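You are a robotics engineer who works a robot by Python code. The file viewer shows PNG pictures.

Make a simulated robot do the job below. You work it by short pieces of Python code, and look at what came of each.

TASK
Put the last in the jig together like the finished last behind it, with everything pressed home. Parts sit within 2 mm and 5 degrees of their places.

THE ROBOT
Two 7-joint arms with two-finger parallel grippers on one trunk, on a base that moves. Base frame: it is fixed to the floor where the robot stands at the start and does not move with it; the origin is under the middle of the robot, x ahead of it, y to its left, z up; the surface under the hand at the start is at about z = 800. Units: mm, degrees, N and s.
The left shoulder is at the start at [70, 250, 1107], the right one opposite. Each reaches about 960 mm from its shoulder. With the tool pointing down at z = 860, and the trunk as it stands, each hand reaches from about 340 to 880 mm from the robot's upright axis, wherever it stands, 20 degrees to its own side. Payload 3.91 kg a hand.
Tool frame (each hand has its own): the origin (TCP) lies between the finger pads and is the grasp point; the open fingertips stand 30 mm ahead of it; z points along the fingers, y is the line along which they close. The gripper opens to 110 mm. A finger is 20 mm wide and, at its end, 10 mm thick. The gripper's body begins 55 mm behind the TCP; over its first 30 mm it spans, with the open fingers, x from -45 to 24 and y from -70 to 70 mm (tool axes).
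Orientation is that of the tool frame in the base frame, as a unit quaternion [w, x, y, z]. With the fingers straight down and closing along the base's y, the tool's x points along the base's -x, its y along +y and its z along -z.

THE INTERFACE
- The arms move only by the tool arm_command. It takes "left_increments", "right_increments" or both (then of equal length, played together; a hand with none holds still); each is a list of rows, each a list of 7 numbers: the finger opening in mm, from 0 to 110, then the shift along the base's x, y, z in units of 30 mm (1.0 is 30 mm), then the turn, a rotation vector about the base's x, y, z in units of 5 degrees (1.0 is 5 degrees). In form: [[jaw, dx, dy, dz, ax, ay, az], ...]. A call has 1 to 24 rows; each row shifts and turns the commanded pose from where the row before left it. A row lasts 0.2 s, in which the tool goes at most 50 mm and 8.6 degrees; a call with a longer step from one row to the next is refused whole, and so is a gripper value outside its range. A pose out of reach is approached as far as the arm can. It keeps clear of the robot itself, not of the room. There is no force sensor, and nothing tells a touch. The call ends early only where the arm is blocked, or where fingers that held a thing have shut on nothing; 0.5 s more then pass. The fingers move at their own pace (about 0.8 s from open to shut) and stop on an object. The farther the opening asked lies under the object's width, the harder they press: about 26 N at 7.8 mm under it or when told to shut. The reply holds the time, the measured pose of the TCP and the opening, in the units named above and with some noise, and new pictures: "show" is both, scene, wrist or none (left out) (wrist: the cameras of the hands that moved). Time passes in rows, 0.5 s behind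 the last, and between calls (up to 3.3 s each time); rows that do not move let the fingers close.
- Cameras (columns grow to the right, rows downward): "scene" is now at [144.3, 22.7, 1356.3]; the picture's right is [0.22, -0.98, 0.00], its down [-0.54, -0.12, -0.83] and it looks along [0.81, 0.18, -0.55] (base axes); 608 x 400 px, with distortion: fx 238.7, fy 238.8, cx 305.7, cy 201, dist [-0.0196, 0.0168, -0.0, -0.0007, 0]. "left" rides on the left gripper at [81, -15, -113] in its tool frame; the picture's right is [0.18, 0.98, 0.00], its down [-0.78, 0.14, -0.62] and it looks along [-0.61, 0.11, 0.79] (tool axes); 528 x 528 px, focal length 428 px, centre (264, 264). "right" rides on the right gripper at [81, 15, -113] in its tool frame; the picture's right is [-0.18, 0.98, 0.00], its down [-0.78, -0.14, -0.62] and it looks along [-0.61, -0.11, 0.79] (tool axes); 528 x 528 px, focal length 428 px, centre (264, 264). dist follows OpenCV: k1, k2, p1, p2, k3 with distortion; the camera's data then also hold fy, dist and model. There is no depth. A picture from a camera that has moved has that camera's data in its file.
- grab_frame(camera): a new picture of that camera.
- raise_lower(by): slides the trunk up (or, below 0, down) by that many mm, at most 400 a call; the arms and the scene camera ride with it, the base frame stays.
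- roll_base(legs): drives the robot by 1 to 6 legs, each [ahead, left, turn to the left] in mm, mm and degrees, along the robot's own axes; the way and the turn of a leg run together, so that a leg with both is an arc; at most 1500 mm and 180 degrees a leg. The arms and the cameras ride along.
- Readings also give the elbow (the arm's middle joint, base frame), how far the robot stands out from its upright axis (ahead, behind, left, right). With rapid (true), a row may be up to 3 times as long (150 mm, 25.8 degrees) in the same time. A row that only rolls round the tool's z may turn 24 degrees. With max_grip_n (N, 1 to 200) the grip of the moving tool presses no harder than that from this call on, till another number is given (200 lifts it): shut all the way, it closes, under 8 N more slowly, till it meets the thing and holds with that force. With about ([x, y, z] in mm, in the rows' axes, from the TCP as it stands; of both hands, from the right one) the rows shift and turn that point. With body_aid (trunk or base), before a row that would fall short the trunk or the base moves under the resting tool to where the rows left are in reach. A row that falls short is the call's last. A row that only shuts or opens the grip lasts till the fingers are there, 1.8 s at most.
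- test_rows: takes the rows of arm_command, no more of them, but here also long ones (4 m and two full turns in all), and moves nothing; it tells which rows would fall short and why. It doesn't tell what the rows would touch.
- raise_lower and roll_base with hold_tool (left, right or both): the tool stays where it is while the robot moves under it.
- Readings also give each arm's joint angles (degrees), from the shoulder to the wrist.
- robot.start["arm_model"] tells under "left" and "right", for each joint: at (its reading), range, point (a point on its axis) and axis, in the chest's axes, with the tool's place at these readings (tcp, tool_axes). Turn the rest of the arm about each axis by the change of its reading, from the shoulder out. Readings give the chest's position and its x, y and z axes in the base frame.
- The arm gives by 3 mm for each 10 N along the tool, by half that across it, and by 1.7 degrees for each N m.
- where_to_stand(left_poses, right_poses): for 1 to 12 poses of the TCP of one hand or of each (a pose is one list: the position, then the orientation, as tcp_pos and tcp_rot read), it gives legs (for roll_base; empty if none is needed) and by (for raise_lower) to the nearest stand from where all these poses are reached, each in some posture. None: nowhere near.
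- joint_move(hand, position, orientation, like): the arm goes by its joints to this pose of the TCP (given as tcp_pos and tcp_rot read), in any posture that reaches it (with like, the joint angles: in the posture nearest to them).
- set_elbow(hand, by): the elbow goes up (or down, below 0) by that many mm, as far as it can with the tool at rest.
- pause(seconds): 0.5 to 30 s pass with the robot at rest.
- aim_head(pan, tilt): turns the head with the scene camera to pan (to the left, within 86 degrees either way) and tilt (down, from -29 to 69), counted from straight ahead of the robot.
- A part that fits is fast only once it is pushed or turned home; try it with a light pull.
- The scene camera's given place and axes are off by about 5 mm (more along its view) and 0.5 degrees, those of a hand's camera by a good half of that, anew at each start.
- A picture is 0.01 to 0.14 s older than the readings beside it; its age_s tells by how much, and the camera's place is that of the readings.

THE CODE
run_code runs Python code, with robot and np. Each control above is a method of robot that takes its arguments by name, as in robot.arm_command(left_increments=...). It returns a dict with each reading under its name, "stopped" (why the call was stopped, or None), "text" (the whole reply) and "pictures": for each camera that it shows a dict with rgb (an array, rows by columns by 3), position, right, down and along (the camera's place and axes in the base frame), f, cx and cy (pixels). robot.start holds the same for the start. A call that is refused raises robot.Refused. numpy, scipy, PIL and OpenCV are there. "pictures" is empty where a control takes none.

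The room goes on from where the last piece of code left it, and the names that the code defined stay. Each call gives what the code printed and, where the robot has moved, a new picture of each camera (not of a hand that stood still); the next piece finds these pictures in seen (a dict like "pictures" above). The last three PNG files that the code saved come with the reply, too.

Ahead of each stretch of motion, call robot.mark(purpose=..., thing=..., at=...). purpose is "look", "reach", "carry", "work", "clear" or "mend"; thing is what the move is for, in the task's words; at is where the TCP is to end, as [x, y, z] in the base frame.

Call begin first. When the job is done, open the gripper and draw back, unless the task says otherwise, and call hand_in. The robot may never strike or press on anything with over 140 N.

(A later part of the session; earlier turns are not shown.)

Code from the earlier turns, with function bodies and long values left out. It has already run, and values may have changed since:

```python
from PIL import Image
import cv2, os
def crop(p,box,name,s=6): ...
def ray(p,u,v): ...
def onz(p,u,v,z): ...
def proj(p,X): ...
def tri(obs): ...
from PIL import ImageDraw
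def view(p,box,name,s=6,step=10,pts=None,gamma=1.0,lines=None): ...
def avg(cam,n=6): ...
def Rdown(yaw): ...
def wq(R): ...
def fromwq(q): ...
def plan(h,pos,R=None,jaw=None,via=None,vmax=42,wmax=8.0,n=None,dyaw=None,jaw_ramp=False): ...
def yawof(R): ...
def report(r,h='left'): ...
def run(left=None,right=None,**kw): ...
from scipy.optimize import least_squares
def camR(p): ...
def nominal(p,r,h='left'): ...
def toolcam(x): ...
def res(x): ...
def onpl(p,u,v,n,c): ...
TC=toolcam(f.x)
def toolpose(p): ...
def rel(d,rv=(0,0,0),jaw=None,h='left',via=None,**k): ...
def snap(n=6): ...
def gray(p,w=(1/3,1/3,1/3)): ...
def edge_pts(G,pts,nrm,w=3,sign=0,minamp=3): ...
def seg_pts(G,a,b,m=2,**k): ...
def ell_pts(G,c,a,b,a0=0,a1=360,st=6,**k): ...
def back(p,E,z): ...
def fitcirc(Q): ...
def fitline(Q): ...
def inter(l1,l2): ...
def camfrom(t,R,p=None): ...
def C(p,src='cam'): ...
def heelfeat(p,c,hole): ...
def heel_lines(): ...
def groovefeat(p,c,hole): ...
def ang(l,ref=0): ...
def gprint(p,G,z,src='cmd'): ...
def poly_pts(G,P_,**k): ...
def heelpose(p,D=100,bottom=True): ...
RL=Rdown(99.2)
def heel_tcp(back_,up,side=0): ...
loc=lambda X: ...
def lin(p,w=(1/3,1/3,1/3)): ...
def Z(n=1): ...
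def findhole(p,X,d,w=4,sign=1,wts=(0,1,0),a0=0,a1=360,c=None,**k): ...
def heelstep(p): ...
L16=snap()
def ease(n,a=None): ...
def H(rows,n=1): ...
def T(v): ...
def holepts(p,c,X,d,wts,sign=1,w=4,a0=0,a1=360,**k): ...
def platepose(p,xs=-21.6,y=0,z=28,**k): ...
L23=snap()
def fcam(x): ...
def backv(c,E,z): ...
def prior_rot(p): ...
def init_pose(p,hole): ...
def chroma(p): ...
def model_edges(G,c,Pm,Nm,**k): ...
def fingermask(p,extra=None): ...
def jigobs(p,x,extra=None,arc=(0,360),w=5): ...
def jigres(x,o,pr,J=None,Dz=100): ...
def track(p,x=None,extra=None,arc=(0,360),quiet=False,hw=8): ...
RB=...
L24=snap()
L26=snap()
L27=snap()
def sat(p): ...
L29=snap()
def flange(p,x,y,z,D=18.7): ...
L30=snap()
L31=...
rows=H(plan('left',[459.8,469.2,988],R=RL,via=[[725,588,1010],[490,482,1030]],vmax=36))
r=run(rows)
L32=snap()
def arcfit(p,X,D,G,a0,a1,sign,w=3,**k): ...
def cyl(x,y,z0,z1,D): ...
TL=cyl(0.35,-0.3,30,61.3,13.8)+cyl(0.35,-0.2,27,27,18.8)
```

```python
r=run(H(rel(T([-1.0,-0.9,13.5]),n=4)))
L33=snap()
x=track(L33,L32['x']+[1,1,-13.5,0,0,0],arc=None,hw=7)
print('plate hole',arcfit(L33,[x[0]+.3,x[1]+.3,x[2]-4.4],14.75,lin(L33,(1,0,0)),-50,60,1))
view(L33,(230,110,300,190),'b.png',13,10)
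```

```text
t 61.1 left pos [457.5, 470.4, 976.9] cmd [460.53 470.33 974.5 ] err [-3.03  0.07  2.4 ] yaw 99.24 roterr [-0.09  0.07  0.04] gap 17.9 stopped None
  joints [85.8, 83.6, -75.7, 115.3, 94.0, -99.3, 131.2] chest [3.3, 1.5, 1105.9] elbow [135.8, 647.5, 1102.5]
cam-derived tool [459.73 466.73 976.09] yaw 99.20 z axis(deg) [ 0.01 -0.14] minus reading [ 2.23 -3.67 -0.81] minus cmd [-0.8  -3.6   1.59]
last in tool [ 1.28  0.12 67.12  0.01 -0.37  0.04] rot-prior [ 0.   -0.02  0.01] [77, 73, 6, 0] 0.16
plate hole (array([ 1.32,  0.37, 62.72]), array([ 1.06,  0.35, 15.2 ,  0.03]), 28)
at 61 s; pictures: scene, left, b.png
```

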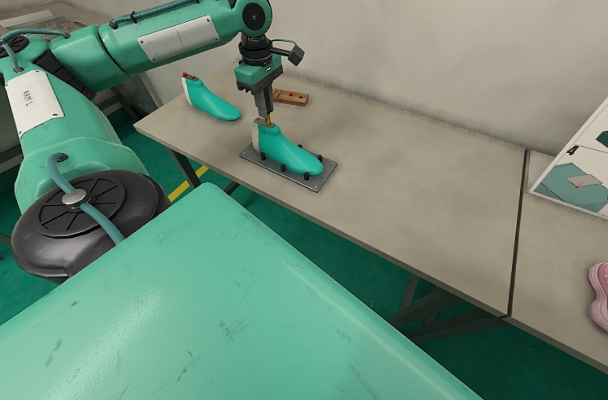

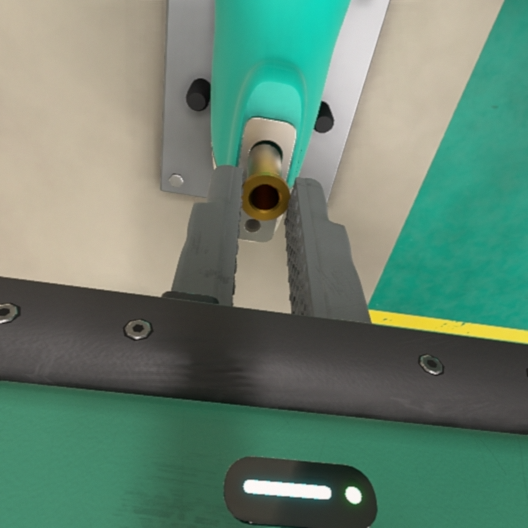

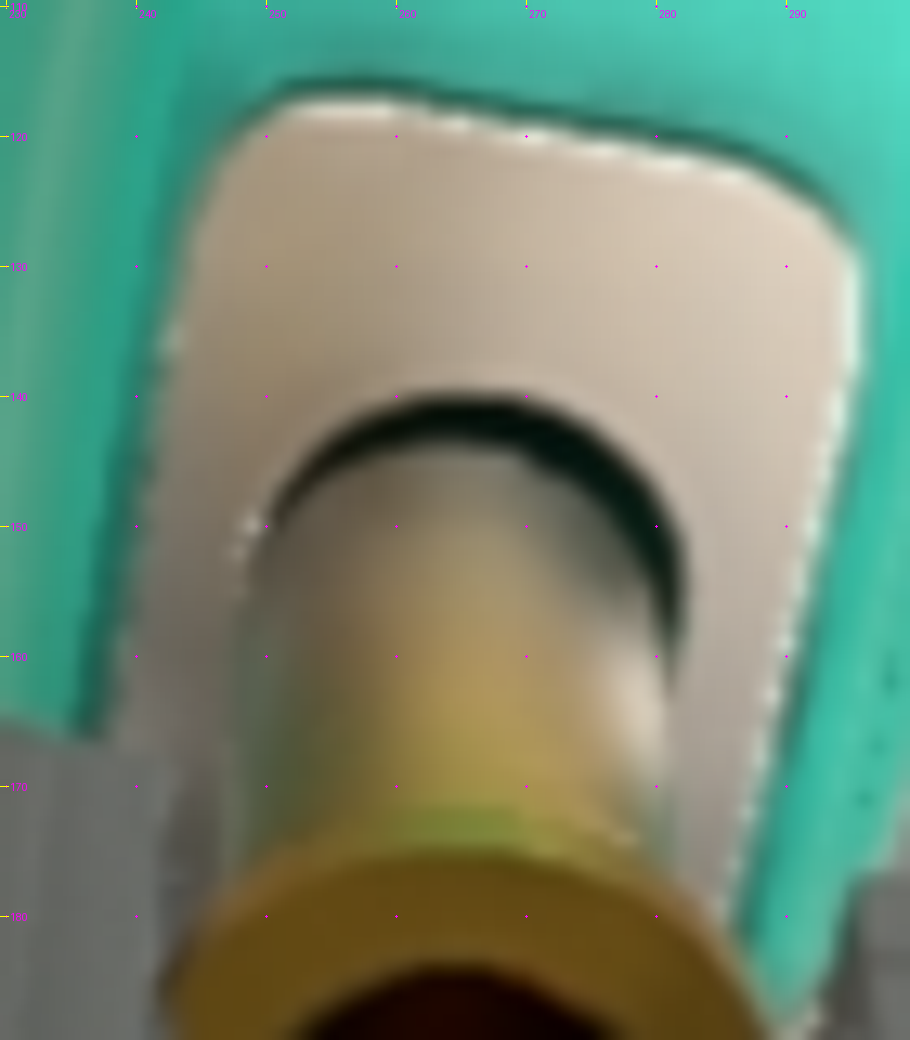

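```python
r=run(H(rel(T([1.0,0.45,1.0]),n=1)))
L34=snap()
x=track(L34,L33['x']+[-1,-.4,-1,0,0,0],arc=None,hw=7)
print('plate hole',arcfit(L34,[x[0]+.1,x[1]+.3,x[2]-4.4],14.75,lin(L34,(1,0,0)),-50,60,1))
view(L34,(230,110,300,190),'b.png',13,10)
```

```text
t 61.6 left pos [457.1, 468.6, 974.1] cmd [460.24 469.27 973.5 ] err [-3.14 -0.67  0.6 ] yaw 99.24 roterr [-0.09  0.07  0.04] gap 17.9 stopped None
  joints [85.7, 83.6, -75.7, 115.6, 93.9, -99.1, 131.5] chest [3.2, 1.5, 1105.9] elbow [135.8, 647.5, 1102.5]
cam-derived tool [459.34 465.22 975.04] yaw 99.20 z axis(deg) [-0.04 -0.04] minus reading [ 2.24 -3.38  0.94] minus cmd [-0.91 -4.05  1.54]
last in tool [ 0.54 -0.44 66.29  0.03 -0.32  0.08] rot-prior [ 0.   -0.02  0.05] [77, 72, 6, 0] 0.2
plate hole (array([ 0.48, -0.38, 61.89]), array([ 0.28, -0.39, 15.09,  0.04]), 28)
at 62 s; pictures: scene, b.png
```

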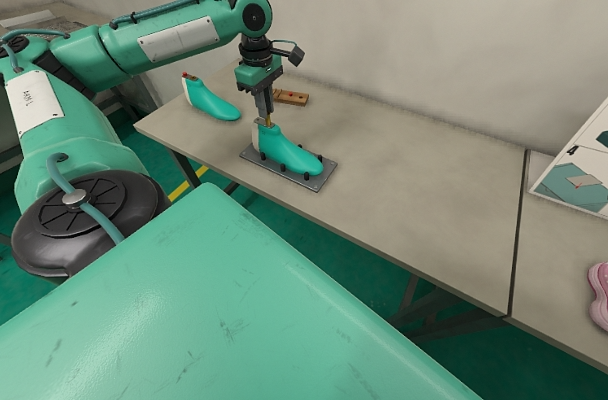

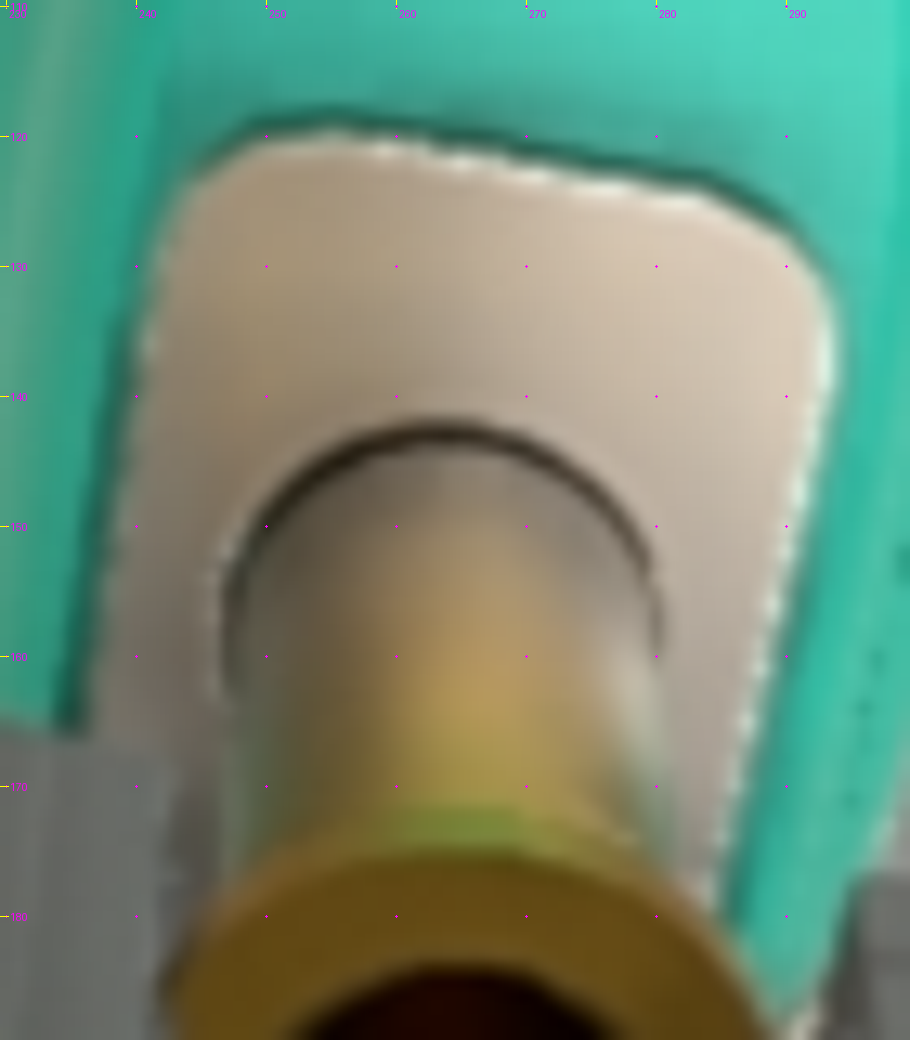

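```python
r=run(H(rel(T([0.2,-0.1,4.0]),n=2)))
L35=snap(); flange(L35,0,0,27)
x=track(L35,L34['x']+[0,0,-4,0,0,0],arc=None,hw=7)
print('plate hole',arcfit(L35,[x[0]+.1,x[1]+.1,x[2]-4.4],14.75,lin(L35,(1,0,0)),-50,60,1))
view(L35,(230,110,300,190),'b.png',13,10)
```

```text
t 62.4 left pos [457.6, 466.3, 971.6] cmd [460.37 469.09 969.5 ] err [-2.77 -2.79  2.1 ] yaw 99.24 roterr [-0.09  0.07  0.04] gap 17.9 stopped None
  joints [85.4, 83.5, -75.9, 115.7, 93.7, -98.6, 131.6] chest [3.3, 1.5, 1105.9] elbow [133.8, 645.6, 1106.0]
cam-derived tool [459.17 463.67 971.91] yaw 99.20 z axis(deg) [ 0.04 -0.12] minus reading [ 1.57 -2.63  0.31] minus cmd [-1.2  -5.42  2.41]
flange at z 27 [ 0.35 -0.06 18.38  0.33] bore [ 0.85 -0.4  11.32  0.27]
last in tool [-1.11 -0.29 62.54 -0.   -0.37  0.1 ] rot-prior [ 0.   -0.03  0.06] [79, 72, 5, 0] 0.23
plate hole (array([ 0.24, -0.12, 58.14]), array([ 0.16, -0.12, 14.9 ,  0.05]), 28)
at 62 s; pictures: scene, left, b.png
```

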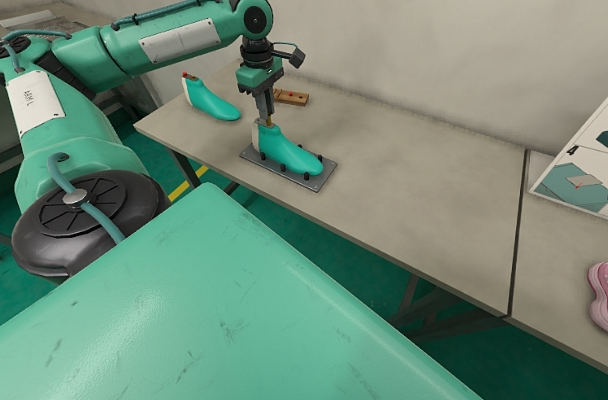

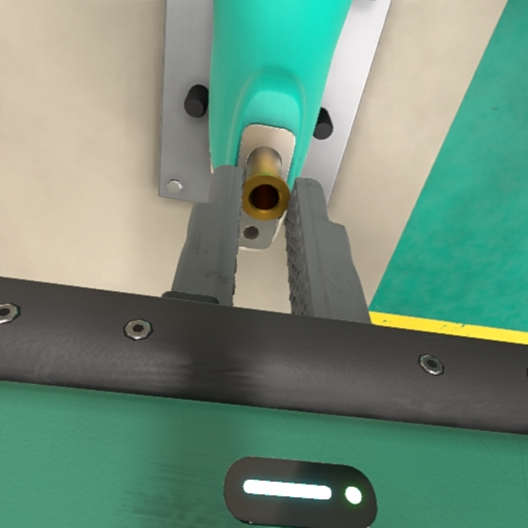

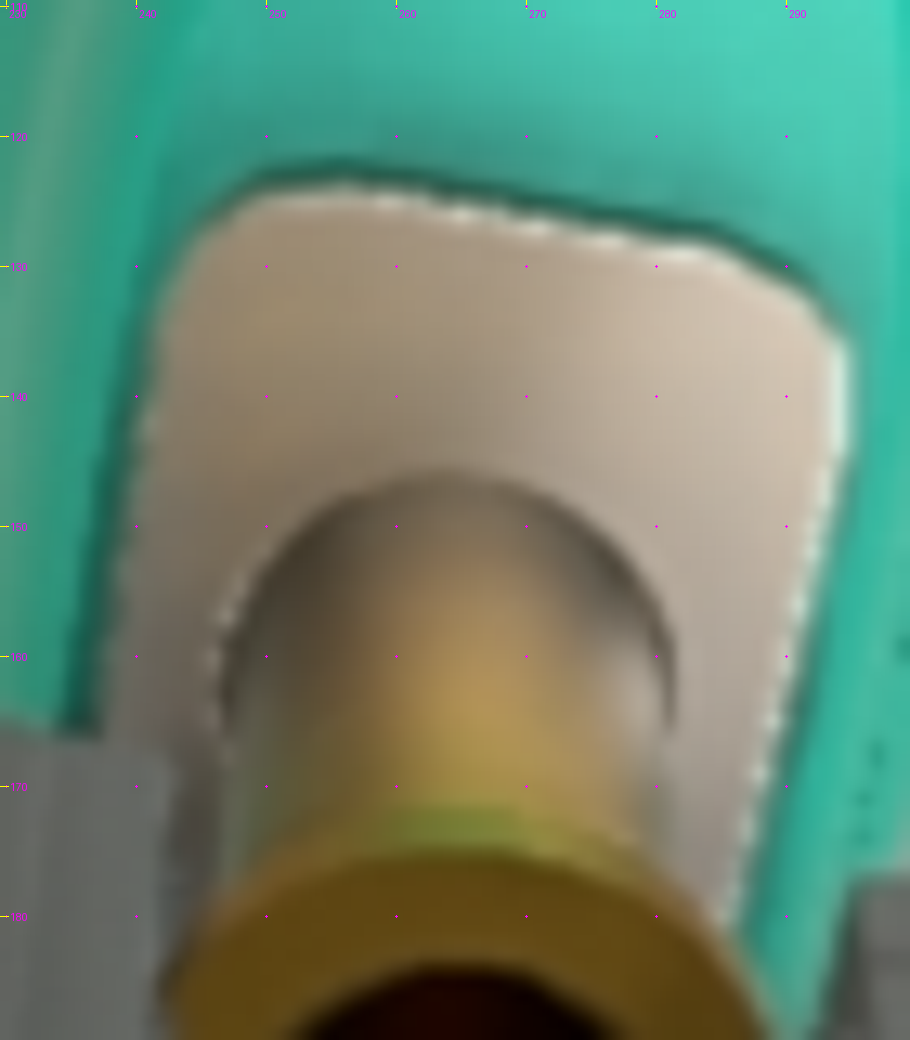

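```python
def topfront(p,x):
    c=fcam(x); ys=np.arange(-4,4.1,.5)
    E=model_edges(lin(p,(1,0,0)),c,np.c_[0*ys+29.3,ys,0*ys],np.tile([1,0,0],(len(ys),1)),w=6,sign=-1,minamp=.3)
    return np.median(backv(c,E,0)[:,0]).round(2)
print([topfront(p,p['x']) for p in (L23,L24,L26,L27,L32,L33,L34,L35)])
d=T([-1.1,0,0])/30/5
r=run([[0,*d,0,0,0]]*5)
L36=snap()
x=track(L36,L35['x']+[1,0,0,0,0,0],arc=None,hw=7); print(topfront(L36,x))
print('plate hole',arcfit(L36,[0.3,-.1,x[2]-4.4],14.75,lin(L36,(1,0,0)),-50,60,1))
view(L36,(230,80,300,190),'b.png',10,10)
```

```text
[np.float64(29.23), np.float64(29.26), np.float64(29.21), np.float64(29.51), np.float64(29.69), np.float64(29.48), np.float64(29.57), np.float64(29.39)]
t 63.5 left pos [457.9, 467.5, 971.3] cmd [460.2  470.18 969.5 ] err [-2.3  -2.68  1.8 ] yaw 99.24 roterr [-0.17  0.15  0.04] gap 17.9 stopped None
  joints [85.3, 83.5, -75.8, 115.4, 93.8, -98.7, 131.3] chest [3.2, 1.4, 1105.8] elbow [133.8, 645.6, 1106.0]
cam-derived tool [459.16 465.25 972.35] yaw 99.19 z axis(deg) [-0.13 -0.23] minus reading [ 1.26 -2.25  1.05] minus cmd [-1.04 -4.92  2.85]
last in tool [-0.01  0.15 62.61  0.13 -0.46  0.09] rot-prior [ 0.   -0.04  0.07] [78, 73, 5, 0] 0.22
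29.45
plate hole (array([ 0.79, -0.04, 58.21]), array([ 0.68, -0.05, 14.95,  0.04]), 28)
at 64 s; pictures: scene, b.png
```

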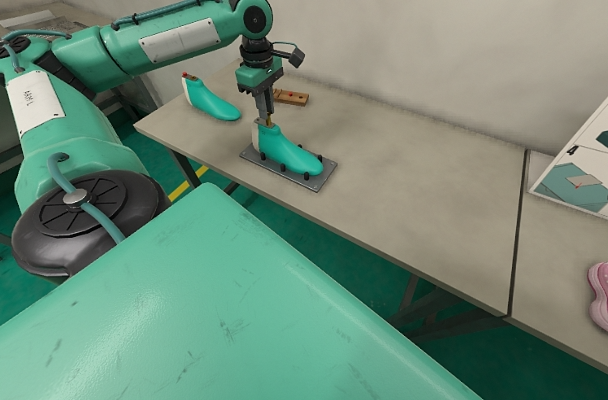

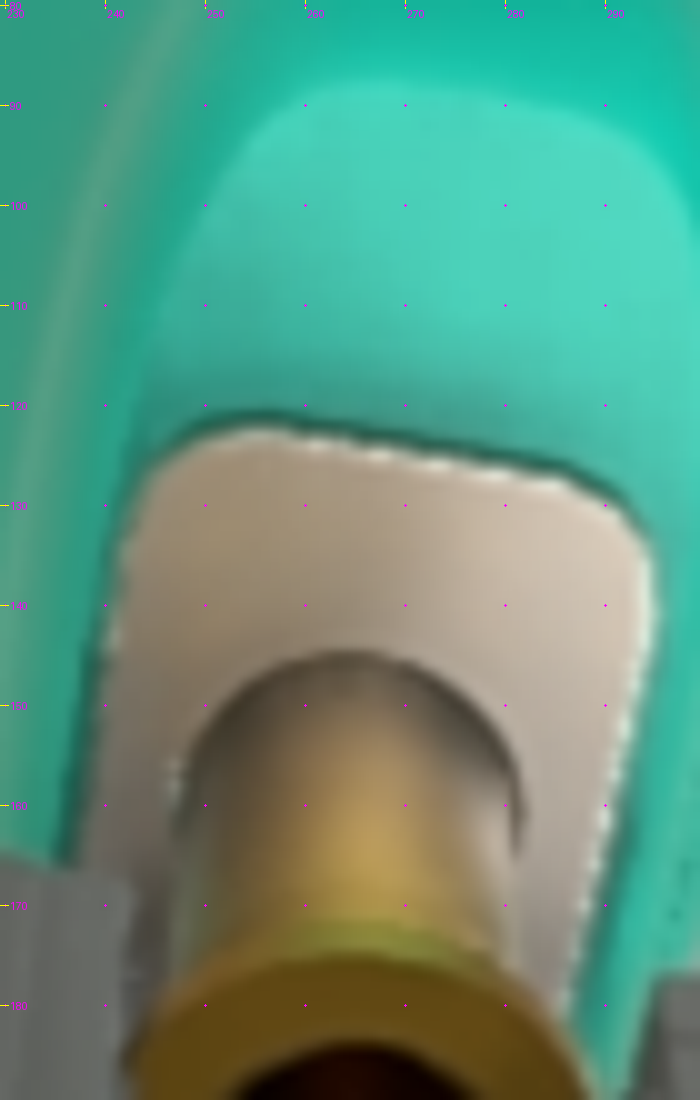

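```python
d=T([-0.25,0.15,5])/30/5
r=run([[0,*d,0,0,0]]*5)
L37=snap(); flange(L37,0,0,27)
x=track(L37,L36['x']+[0,0,-5,0,0,0],arc=None,hw=7); print(topfront(L37,x))
print('plate hole',arcfit(L37,[0.5,-.1,x[2]-4.4],14.75,lin(L37,(1,0,0)),-50,60,1))
view(L37,(225,85,305,255),'b.png',7,10,lines=TL)
```

```text
t 64.8 left pos [457.6, 469.0, 966.0] cmd [460.01 470.4  964.5 ] err [-2.41 -1.4   1.5 ] yaw 99.24 roterr [-0.1   0.24  0.04] gap 17.9 stopped None
  joints [84.7, 83.6, -76.1, 115.6, 93.3, -98.0, 131.3] chest [3.2, 1.5, 1105.9] elbow [134.6, 645.7, 1104.7]
cam-derived tool [459.98 465.02 967.15] yaw 99.20 z axis(deg) [-0.12 -0.14] minus reading [ 2.38 -3.98  1.15] minus cmd [-0.03 -5.38  2.65]
flange at z 27 [ 0.44 -0.1  18.39  0.28] bore [ 0.92 -0.31 11.14  0.28]
last in tool [-0.12  0.28 57.12  0.16 -0.35  0.03] rot-prior [ 0.   -0.01 -0.  ] [78, 72, 4, 0] 0.21
29.47
plate hole (array([ 0.77,  0.04, 52.72]), array([ 0.49,  0.02, 15.24,  0.03]), 28)
at 65 s; pictures: scene, left, b.png
```

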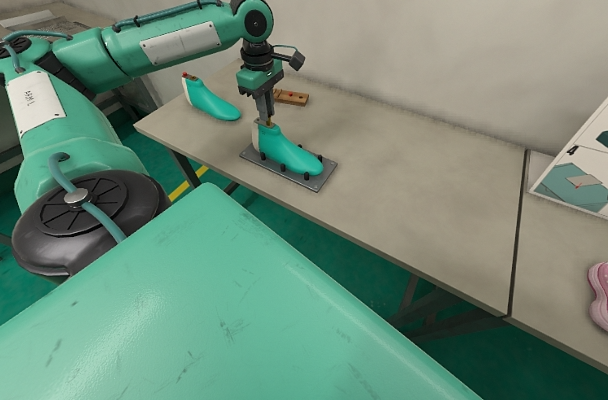

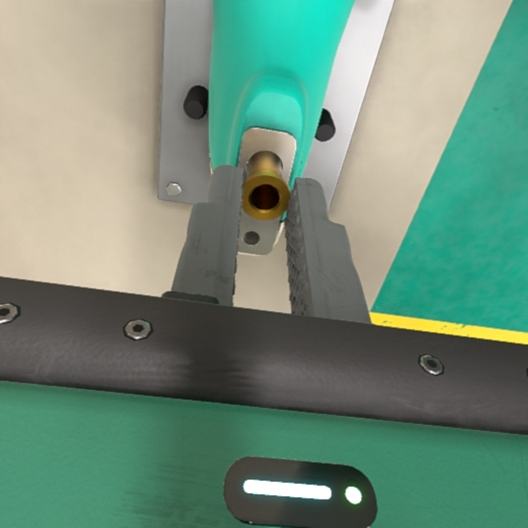

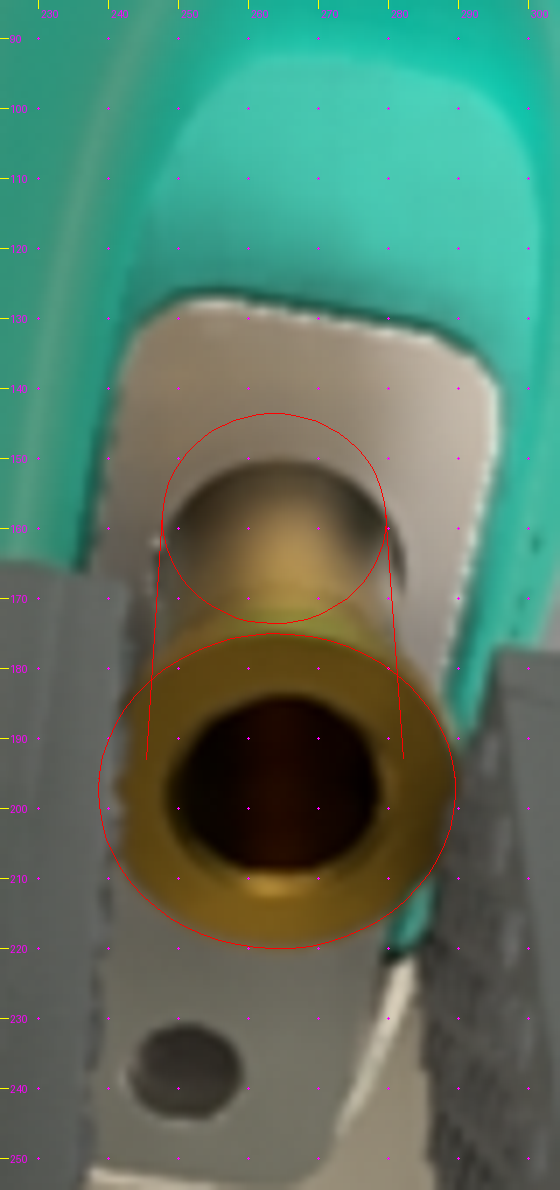

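```python
def smallhole(p,z=-4.4,X0=(-35.5,0),**k):
    h,E=holepts(p,fcam(p['x']),[*X0,z],7.9,(1/3,1/3,1/3),w=4,minamp=1,**k); return h
for p in (L27,L33,L34,L35,L36,L37): print(smallhole(p))
def rect(p,name,z=-4.4,xr=(-52,22),yr=(-20,20),s=14,gamma=1):
    xs=np.arange(xr[1],xr[0],-1/s); ys=np.arange(yr[0],yr[1],1/s); X,Y=np.meshgrid(xs,ys,indexing='ij')
    uv=proj(fcam(p['x']),np.c_[X.ravel(),Y.ravel(),0*X.ravel()+z]).reshape(*X.shape,2).astype(np.float32)
    im=cv2.remap(np.float32(p['rgb']),uv[...,0],uv[...,1],cv2.INTER_CUBIC); im=255*(np.clip(im,0,255)/255)**gamma
    im=Image.fromarray(im.astype(np.uint8)); d=ImageDraw.Draw(im)
    for xx in range(-50,21,5): 
        for yy in range(-15,16,5): d.ellipse([(yy-yr[0])*s-1,(xr[1]-xx)*s-1,(yy-yr[0])*s+1,(xr[1]-xx)*s+1],fill=(255,0,0) if yy==0 else (0,0,255))
    if name: im.save(name)
    return np.array(im)
Image.fromarray(np.concatenate([rect(L16,None,0),rect(L27,None),rect(L37,None)],1)).save('a.png')
```

```text
[-35.9    0.4    7.79   0.06]
[-36.03   0.3    7.62   0.07]
[-36.2    0.24   7.78   0.07]
[-34.96   0.36   7.54   0.12]
[-35.41   0.19   7.72   0.22]
[-35.22  -0.09   7.74   0.14]
at 65 s; pictures: a.png
```

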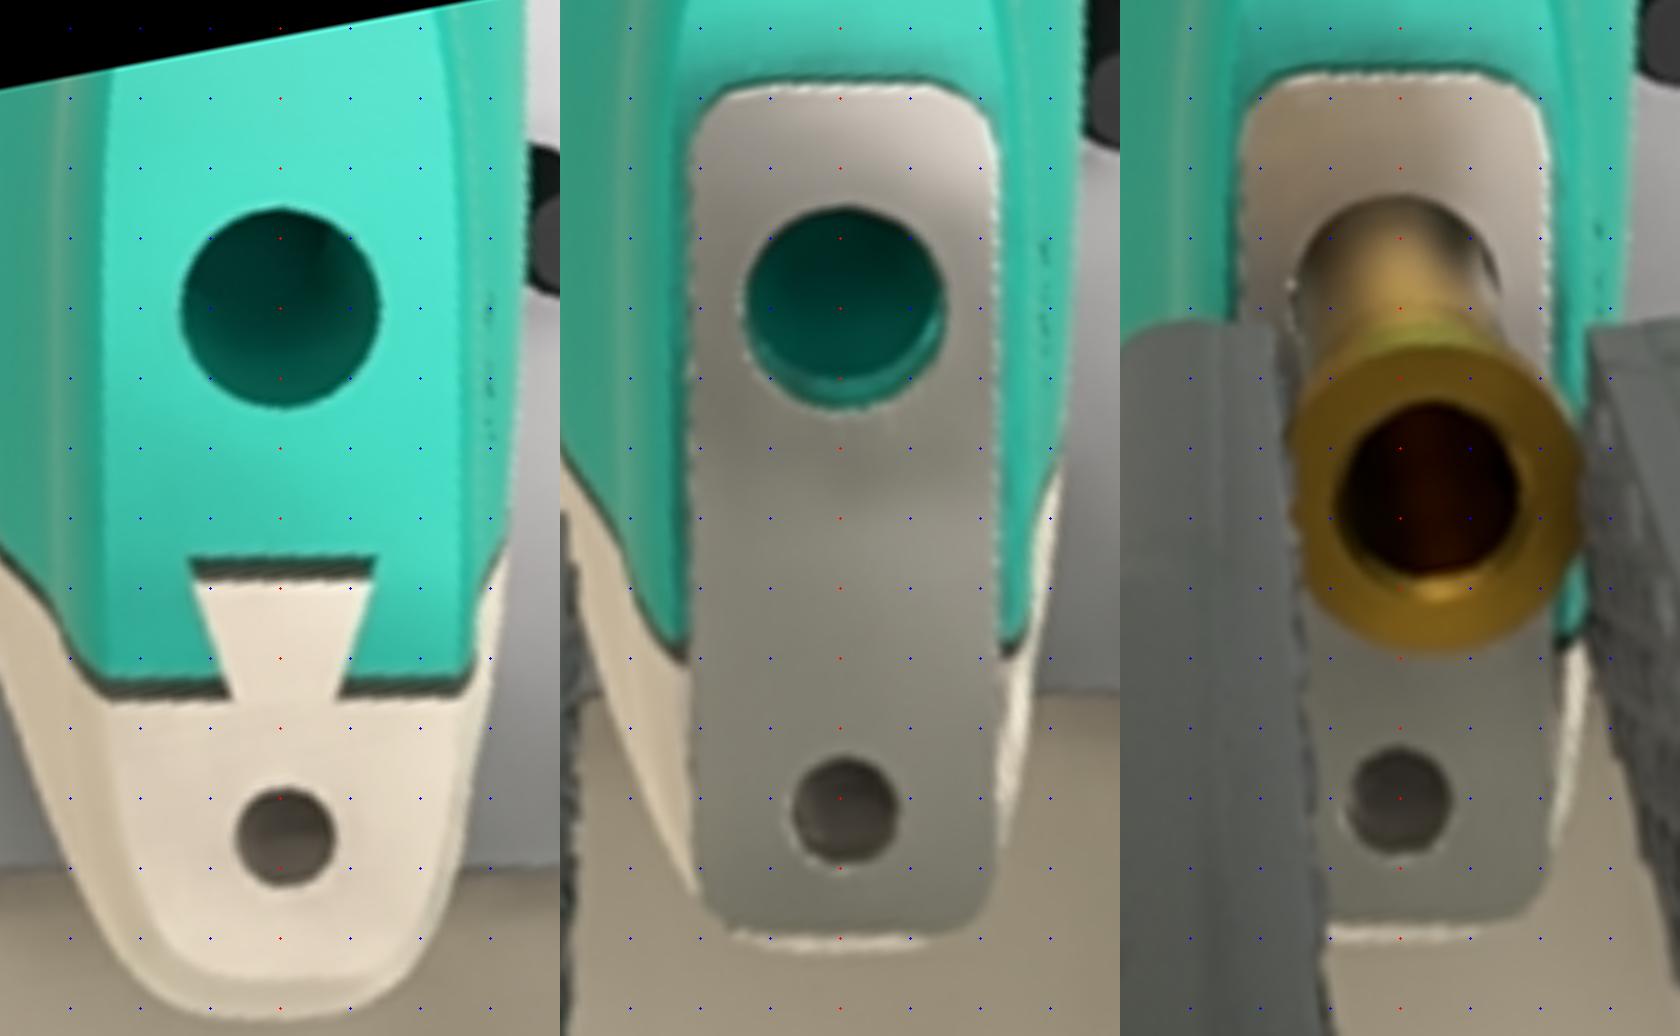

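```python
robot.mark(purpose="work",thing="brass thimble of the last",at=[460,470.5,940])
r=run(H(rel(T([-0.3,0.1,24]),vmax=5)),max_grip_n=200)
L38=snap(); flange(L38,0,0,27)
x=track(L38,L37['x']+[0,0,-22,0,0,0],arc=None,hw=8); print(topfront(L38,x),smallhole(L38,-3))
view(L38,(215,110,315,290),'b.png',6,10,lines=TL[3:4])
```

```text
t 66.6 left pos [457.5, 468.4, 944.7] cmd [459.86 470.68 940.5 ] err [-2.36 -2.28  4.2 ] yaw 99.17 roterr [-0.15 -0.17 -0.03] gap 17.9 stopped None
  joints [82.4, 84.2, -77.2, 116.0, 91.6, -94.7, 131.0] chest [3.0, 1.1, 1105.9] elbow [127.9, 645.6, 1103.5]
cam-derived tool [459.48 465.49 943.9 ] yaw 99.15 z axis(deg) [ 0.21 -0.22] minus reading [ 1.98 -2.91 -0.8 ] minus cmd [-0.38 -5.19  3.4 ]
flange at z 27 [ 0.4   0.09 18.31  0.35] bore [ 0.94 -0.39 11.28  0.24]
last in tool [ 0.97 -0.53 34.82 -0.2  -0.5   0.13] rot-prior [ 0.   -0.04  0.17] [80, 70, 4, 0] 0.27
28.35 [-37.47   0.59   7.84   0.09]
at 67 s; pictures: scene, left, b.png
```

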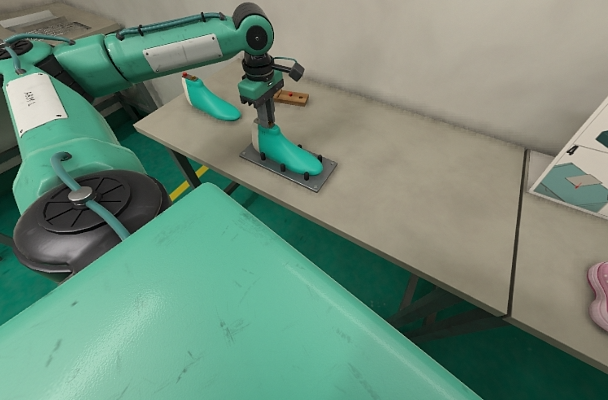

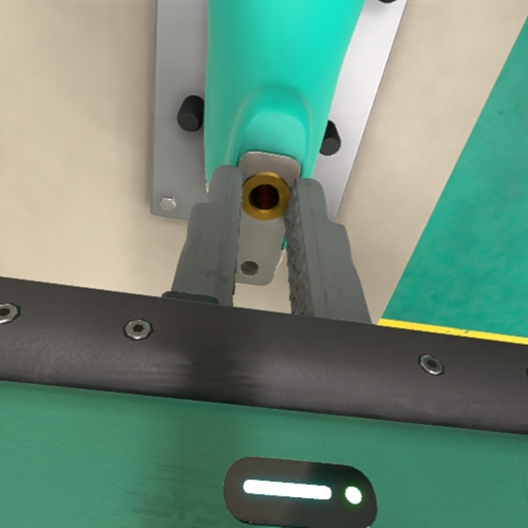

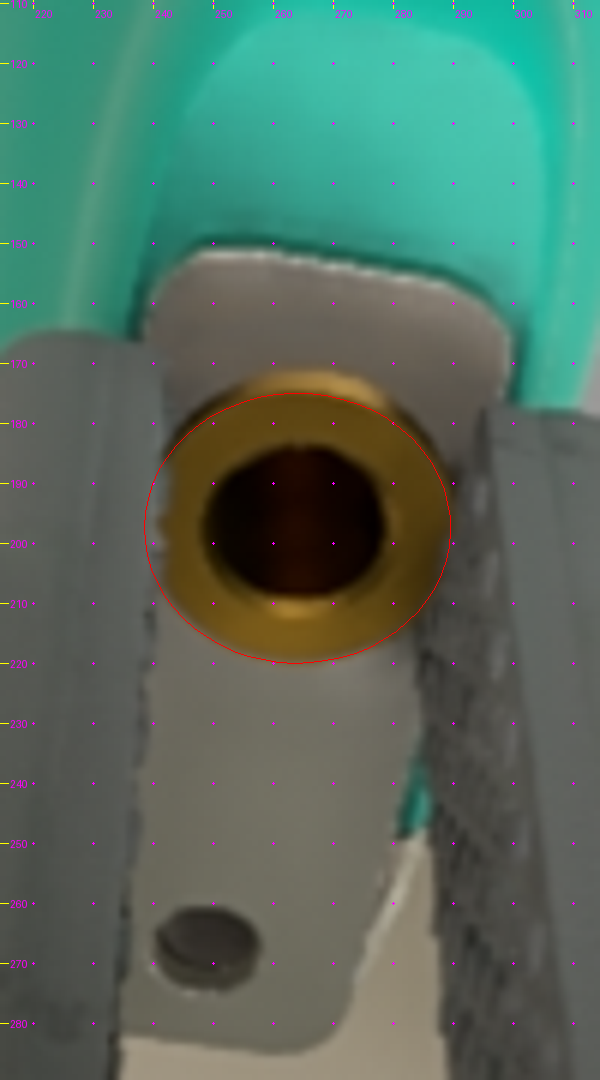

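```python
def track2(p,x0,**k):
    x=track(p,x0,arc=None,quiet=True,**k)
    for i in range(2): x[0]+=topfront(p,x)-29.35
    p['x']=x; print('last in tool',x); return x
def plate_meas(p,z):
    c=fcam(p['x']); ys=np.arange(-4,4.1,.4); G=lin(p,(1,0,0))
    Ef=model_edges(G,c,np.c_[0*ys+16.2,ys,0*ys+z],np.tile([1,0,0],(len(ys),1)),w=4,sign=-1,minamp=.3)
    return np.median(backv(c,Ef,z)[:,0]).round(2), smallhole(p,z,(-36.2,0))
for p in (L26,L27,L33,L34,L36,L37,L38):
    track2(p,p['x']); print('   ',plate_meas(p,-3))
print(holepts(L27,fcam(L27['x']),[0,0,-3],14.8,(1,0,0))[0])
def flange_f(p,z):
    c=fcam(p['x']); X=np.array([0,0,z],float)
    for w in (5,2):
        t=np.radians(np.arange(125,236,4)); U=np.c_[np.cos(t),np.sin(t),0*t]
        E=model_edges(lin(p,(0,0,1)),c,X+U*9.4,U,w=w,sign=1,minamp=.5); Q=backv(c,E,z)
        X[:2]=least_squares(lambda c_:np.linalg.norm(Q[:,:2]-c_,axis=1)-9.45,X[:2],loss='soft_l1',f_scale=.1).x
    return X,fitcirc(Q)
for z in (-5,-6,-7,-8): print(flange_f(L38,z))
print(flange_f(L37,27-L37['x'][2]),flange_f(L37,29-L37['x'][2]))
view(L38,(230,140,310,230),'b.png',12,10,gamma=.7)
```

```text
last in tool [13.6  -0.56 32.03  0.03 -0.48 -0.04]
    (np.float64(15.22), array([-37.2 ,   0.7 ,   7.87,   0.09]))
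last in tool [12.24 -0.43 59.44  0.11 -0.52  0.02]
    (np.float64(15.39), array([-36.89,   0.52,   7.85,   0.06]))
last in tool [ 1.41  0.12 67.12  0.01 -0.37  0.04]
    (np.float64(15.27), array([-37.04,   0.42,   7.68,   0.07]))
last in tool [ 0.76 -0.44 66.29  0.03 -0.32  0.08]
    (np.float64(15.05), array([-37.31,   0.36,   7.84,   0.07]))
last in tool [ 0.09  0.15 62.61  0.13 -0.46  0.09]
    (np.float64(15.96), array([-36.42,   0.32,   7.78,   0.23]))
last in tool [-0.    0.28 57.12  0.16 -0.35  0.03]
    (np.float64(16.11), array([-36.29,   0.04,   7.8 ,   0.14]))
last in tool [-0.03 -0.53 34.82 -0.2  -0.5   0.13]
    (np.float64(15.91), array([-36.47,   0.59,   7.84,   0.09]))
[-0.66  0.47 14.95  0.07]
(array([-1.38,  0.84, -5.  ]), array([-0.78,  0.87, 19.98,  0.06]))
(array([-0.77,  0.74, -6.  ]), array([-0.24,  0.77, 19.84,  0.06]))
(array([-0.15,  0.65, -7.  ]), array([ 0.3 ,  0.67, 19.7 ,  0.06]))
(array([ 0.46,  0.55, -8.  ]), array([ 0.83,  0.58, 19.56,  0.06]))
(array([  0.21,  -0.4 , -30.12]), array([ 0.36, -0.39, 19.15,  0.11])) (array([ -1.03,  -0.2 , -28.12]), array([-0.72, -0.18, 19.45,  0.13]))
at 67 s; pictures: b.png
```

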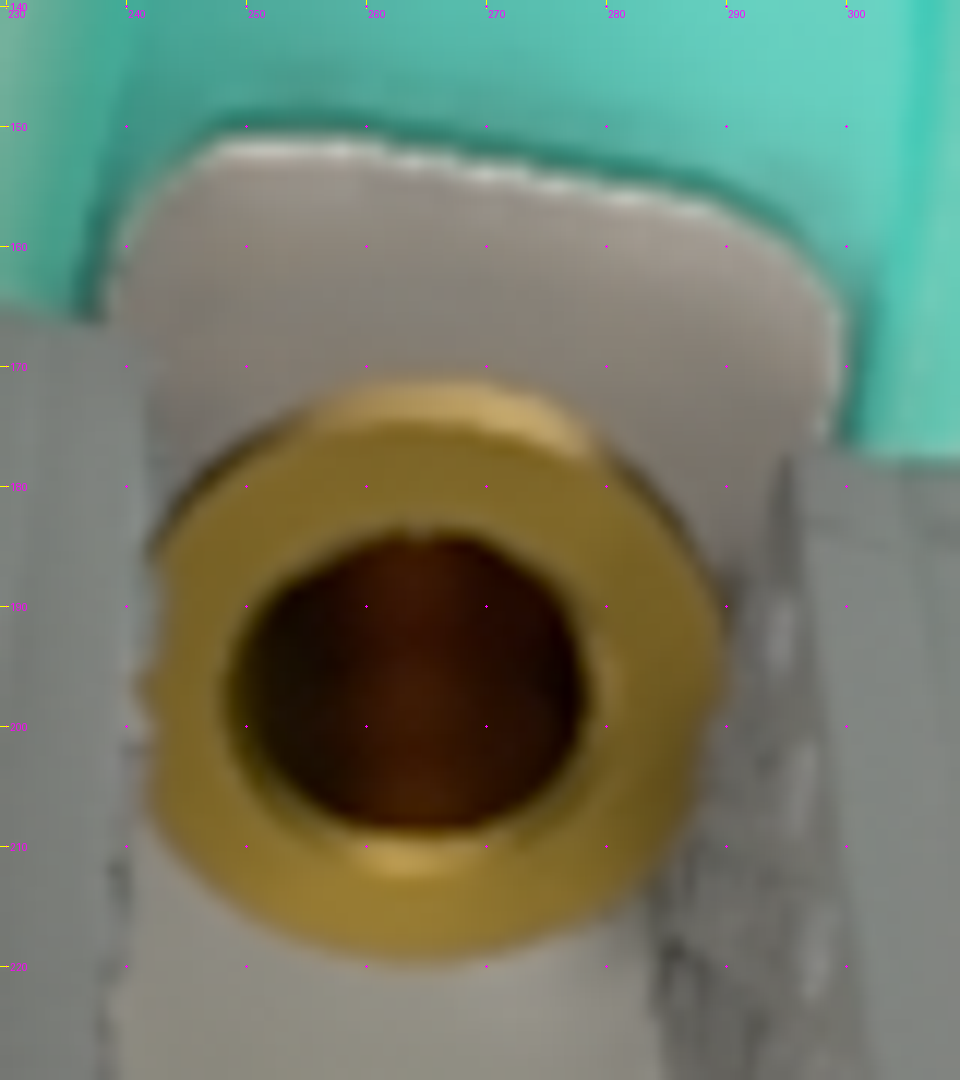

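```python
r=run(H(rel(T([-0.2,-0.3,7.5]),n=4)))
L39=snap(); flange(L39,0,0,27)
x=track2(L39,L38['x']+[0,0,-1,0,0,0]); print(plate_meas(L39,-3))
for z in (-6,-7): print(flange_f(L39,z))
view(L39,(230,140,310,230),'b.png',12,10,gamma=.7)
```

```text
t 67.7 left pos [457.4, 468.3, 944.5] cmd [460.13 470.92 933.  ] err [-2.73 -2.62 11.5 ] yaw 99.17 roterr [-0.14 -0.34 -0.03] gap 17.9 stopped None
  joints [82.1, 84.2, -77.1, 115.9, 91.5, -94.4, 130.9] chest [1.9, -0.2, 1105.6] elbow [127.9, 645.6, 1103.5]
cam-derived tool [459.35 466.29 944.13] yaw 99.24 z axis(deg) [ 0.36 -0.15] minus reading [ 1.95 -2.01 -0.37] minus cmd [-0.78 -4.63 11.13]
flange at z 27 [ 0.55  0.06 18.44  0.36] bore [ 1.07 -0.32 11.26  0.33]
last in tool [-0.23 -0.37 34.72 -0.36 -0.49  0.15]
(np.float64(16.05), array([-36.44,   0.51,   7.88,   0.07]))
(array([-0.4 ,  0.53, -6.  ]), array([ 0.14,  0.55, 19.85,  0.05]))
(array([ 0.22,  0.43, -7.  ]), array([ 0.67,  0.45, 19.71,  0.05]))
at 68 s; pictures: scene, b.png
```

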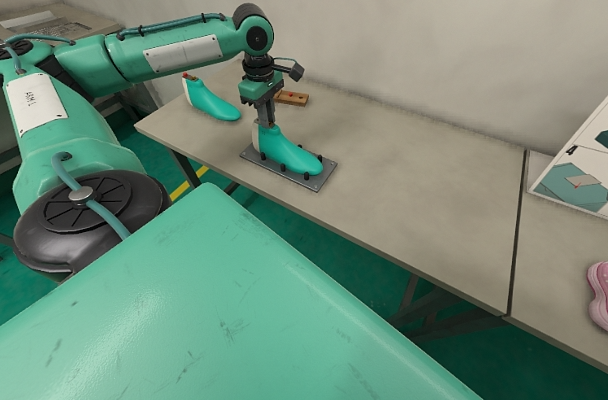

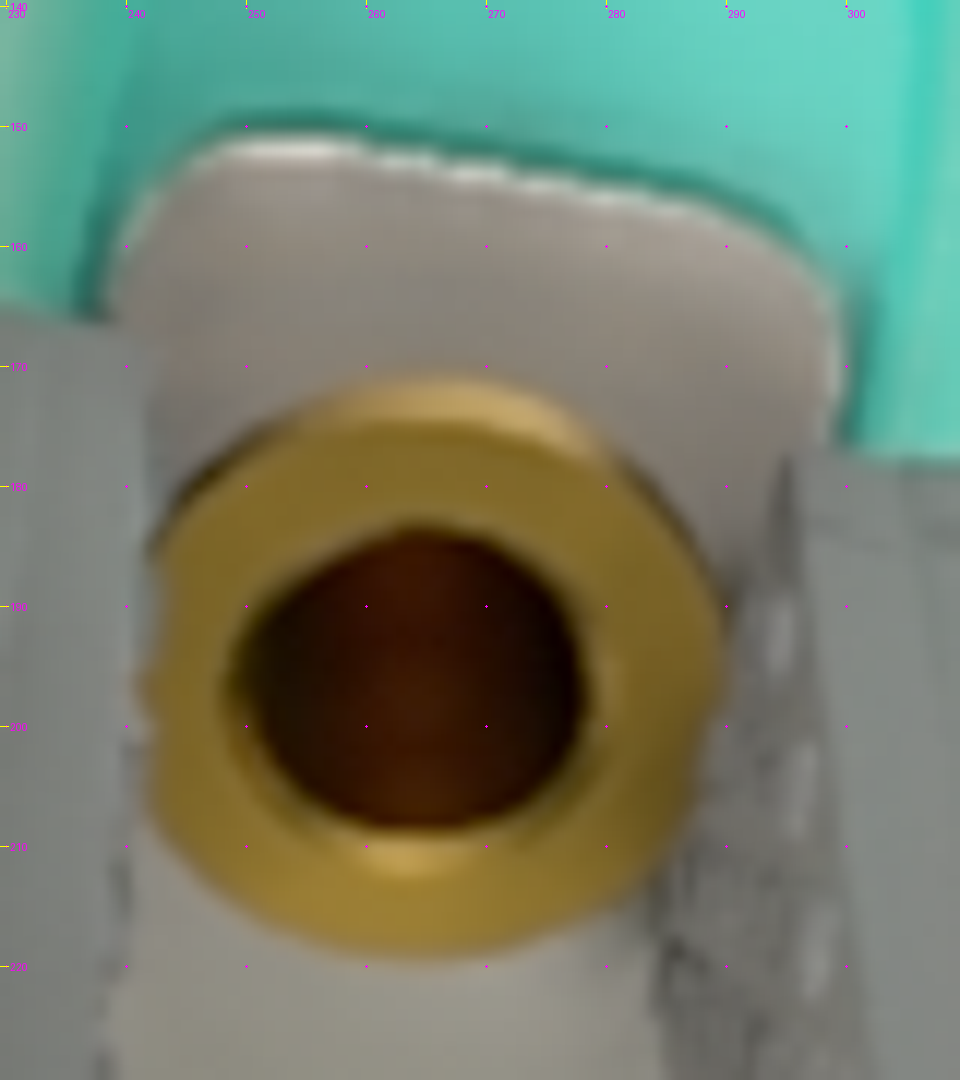

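```python
r=run(H(rel(T([0,0,-11.5]),n=5)))
L40=snap(); flange(L40,0,0,27)
x=track2(L40,L39['x']+[0,0,1,0,0,0]); print(plate_meas(L40,-3))
for z in (-6,-7): print(flange_f(L40,z))
view(L40,(230,140,310,230),'b.png',12,10,gamma=.7)
```

```text
t 69.1 left pos [457.4, 469.7, 946.9] cmd [460.13 470.92 944.5 ] err [-2.73 -1.22  2.4 ] yaw 99.17 roterr [-0.01  0.16 -0.03] gap 17.9 stopped None
  joints [82.3, 84.1, -76.7, 115.8, 91.8, -95.3, 130.8] chest [3.6, 0.8, 1105.1] elbow [133.1, 646.4, 1101.0]
cam-derived tool [459.23 467.46 945.34] yaw 99.18 z axis(deg) [-0.05 -0.13] minus reading [ 1.83 -2.24 -1.56] minus cmd [-0.9  -3.46  0.84]
flange at z 27 [ 0.67 -0.01 18.57  0.34] bore [ 1.09 -0.33 11.23  0.32]
numpy/_core/fromnumeric.py:3860: RuntimeWarning: Mean of empty slice.
  return _methods._mean(a, axis=axis, dtype=dtype,
numpy/_core/_methods.py:144: RuntimeWarning: invalid value encountered in scalar divide
  ret = ret.dtype.type(ret / rcount)
last in tool [  nan  0.46 36.67  0.08 -0.39  0.14]
Traceback (most recent call last):
  File "code65", line 9, in plate_meas
    return np.median(backv(c,Ef,z)[:,0]).round(2), smallhole(p,z,(-36.2,0))
                                                   ~~~~~~~~~^^^^^^^^^^^^^^^
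  File "code63", line 3, in smallhole
    h,E=holepts(p,fcam(p['x']),[*X0,z],7.9,(1/3,1/3,1/3),w=4,minamp=1,**k); return h
        ~~~~~~~^^^^^^^^^^^^^^^^^^^^^^^^^^^^^^^^^^^^^^^^^^^^^^^^^^^^^^^^^^^
  File "code40", line 10, in holepts
    E=edge_pts(G,A,N,w=ww,sign=sign,**k); h=fitcirc(back(c,E,X[2])); X[:2]=h[:2]; d=h[2]
                                            ~~~~~~~^^^^^^^^^^^^^^^^
  File "code15", line 23, in fitcirc
    Q=Q[:,:2];f_=least_squares(lambda x:np.linalg.norm(Q-x[:2],axis=1)-x[2],[*Q.mean(0),5],loss='soft_l1',f_scale=0.1); return np.r_[f_.x[:2],2*f_.x[2],f_.fun.std()]
      ~^^^^^^
IndexError: too many indices for array: array is 1-dimensional, but 2 were indexed
at 69 s; pictures: scene
```

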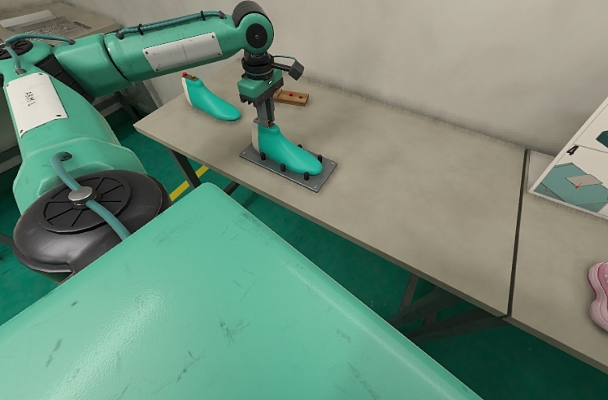

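```python
def track2(p,x0,extra=None):
    x=np.array(x0,float); pr=prior_rot(p)+RB; ys=np.arange(-4,4.1,.5)
    for w in (7,4,3):
        o=jigobs(p,x,extra,None,w); o['b']=np.zeros((0,2))
        E=model_edges(lin(p,(1,0,0)),fcam(x),np.c_[0*ys+29.35,ys,0*ys],np.tile([1,0,0],(len(ys),1)),w=w+1,sign=-1,minamp=.3)
        x=least_squares(lambda x:np.r_[jigres(x,o,pr),(backv(fcam(x),E,0)[:,0]-29.35)/.3],x,loss='soft_l1',f_scale=.5).x
    p['x']=x; print('last in tool',x,len(E)); return x
for p in (L38,L39,L40):
    x=track2(p,[0,0,35.5,0,-.4,0]); print(plate_meas(p,-3),flange_f(p,-7))
view(L40,(230,140,310,230),'b.png',12,10,gamma=.7)
```

```text
last in tool [-0.04 -0.53 34.81 -0.19 -0.5   0.14] 17
(np.float64(15.93), array([-36.45,   0.59,   7.84,   0.09])) (array([-0.13,  0.64, -7.  ]), array([ 0.32,  0.67, 19.7 ,  0.06]))
last in tool [-0.22 -0.38 34.7  -0.35 -0.49  0.14] 17
(np.float64(16.05), array([-36.44,   0.5 ,   7.88,   0.07])) (array([ 0.22,  0.43, -7.  ]), array([ 0.68,  0.45, 19.7 ,  0.05]))
last in tool [-0.01  0.46 36.64  0.08 -0.37  0.14] 17
(np.float64(16.03), array([-36.5 ,  -0.14,   7.87,   0.06])) (array([-1.16, -0.2 , -7.  ]), array([-0.54, -0.2 , 20.  ,  0.04]))
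at 69 s; pictures: b.png
```

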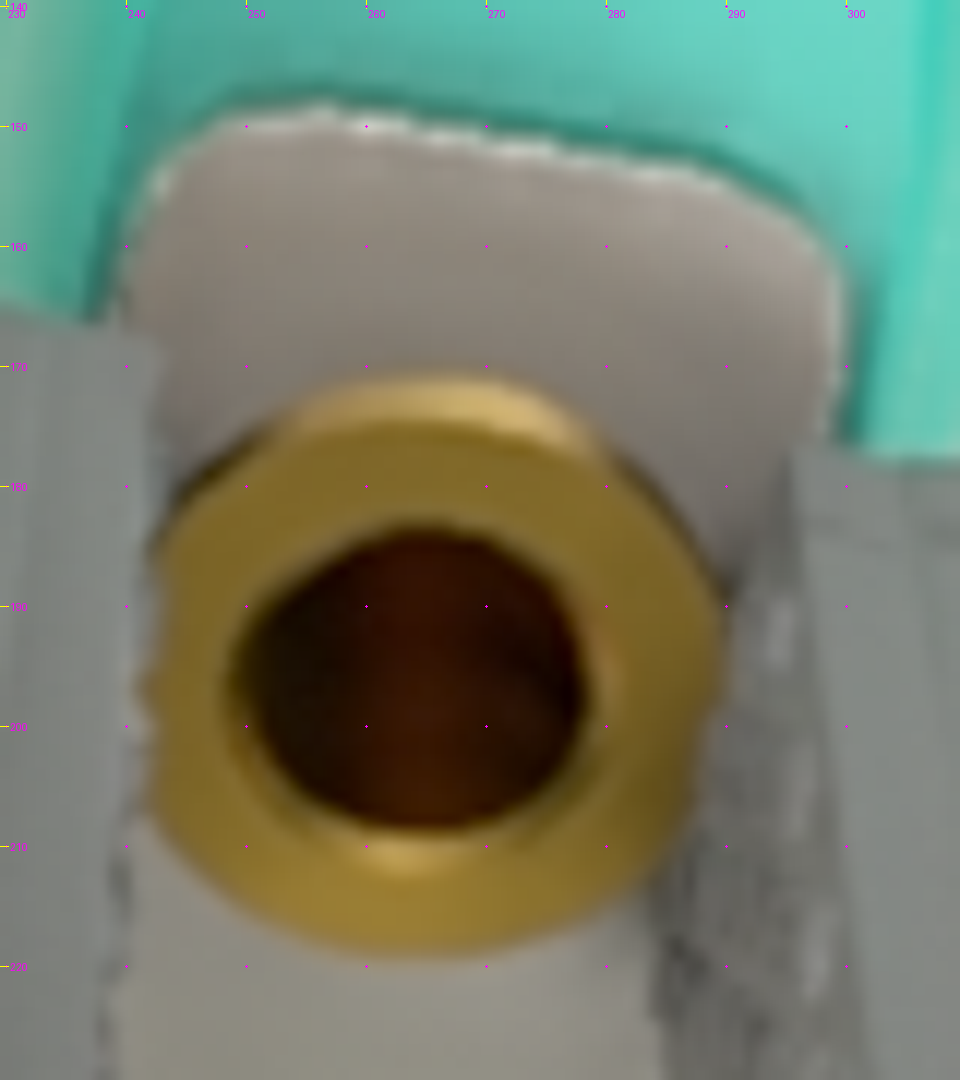

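```python
rows=rel(T([0,0,2.3]),n=1)+[[26,0,0,0,0,0,0]]+rel(T([0,0,-9]),jaw=26,n=3)
r=run(rows)
L41=snap()
x=track2(L41,[0,0,43.5,0,-.4,0]); print(plate_meas(L41,-3),flange_f(L41,-7))
view(L41,(225,130,305,220),'b.png',12,10,gamma=.7)
```

```text
t 71.0 left pos [458.6, 468.3, 952.6] cmd [460.13 470.92 951.2 ] err [-1.53 -2.62  1.4 ] yaw 99.17 roterr [-0.09  0.07 -0.03] gap 25.5 stopped None
  joints [82.8, 83.9, -76.0, 115.8, 92.3, -96.3, 131.2] chest [3.6, 0.9, 1105.2] elbow [133.6, 647.9, 1103.5]
cam-derived tool [459.75 465.38 953.03] yaw 99.16 z axis(deg) [-0.   -0.28] minus reading [ 1.15 -2.92  0.43] minus cmd [-0.38 -5.55  1.83]
last in tool [-1.96  0.29 44.37  0.03 -0.42  0.03] 17
(np.float64(15.96), array([-36.54,  -0.22,   7.89,   0.08])) (array([-0.35, -0.2 , -7.  ]), array([-0.06, -0.21, 19.41,  0.03]))
at 71 s; pictures: scene, left, b.png
```

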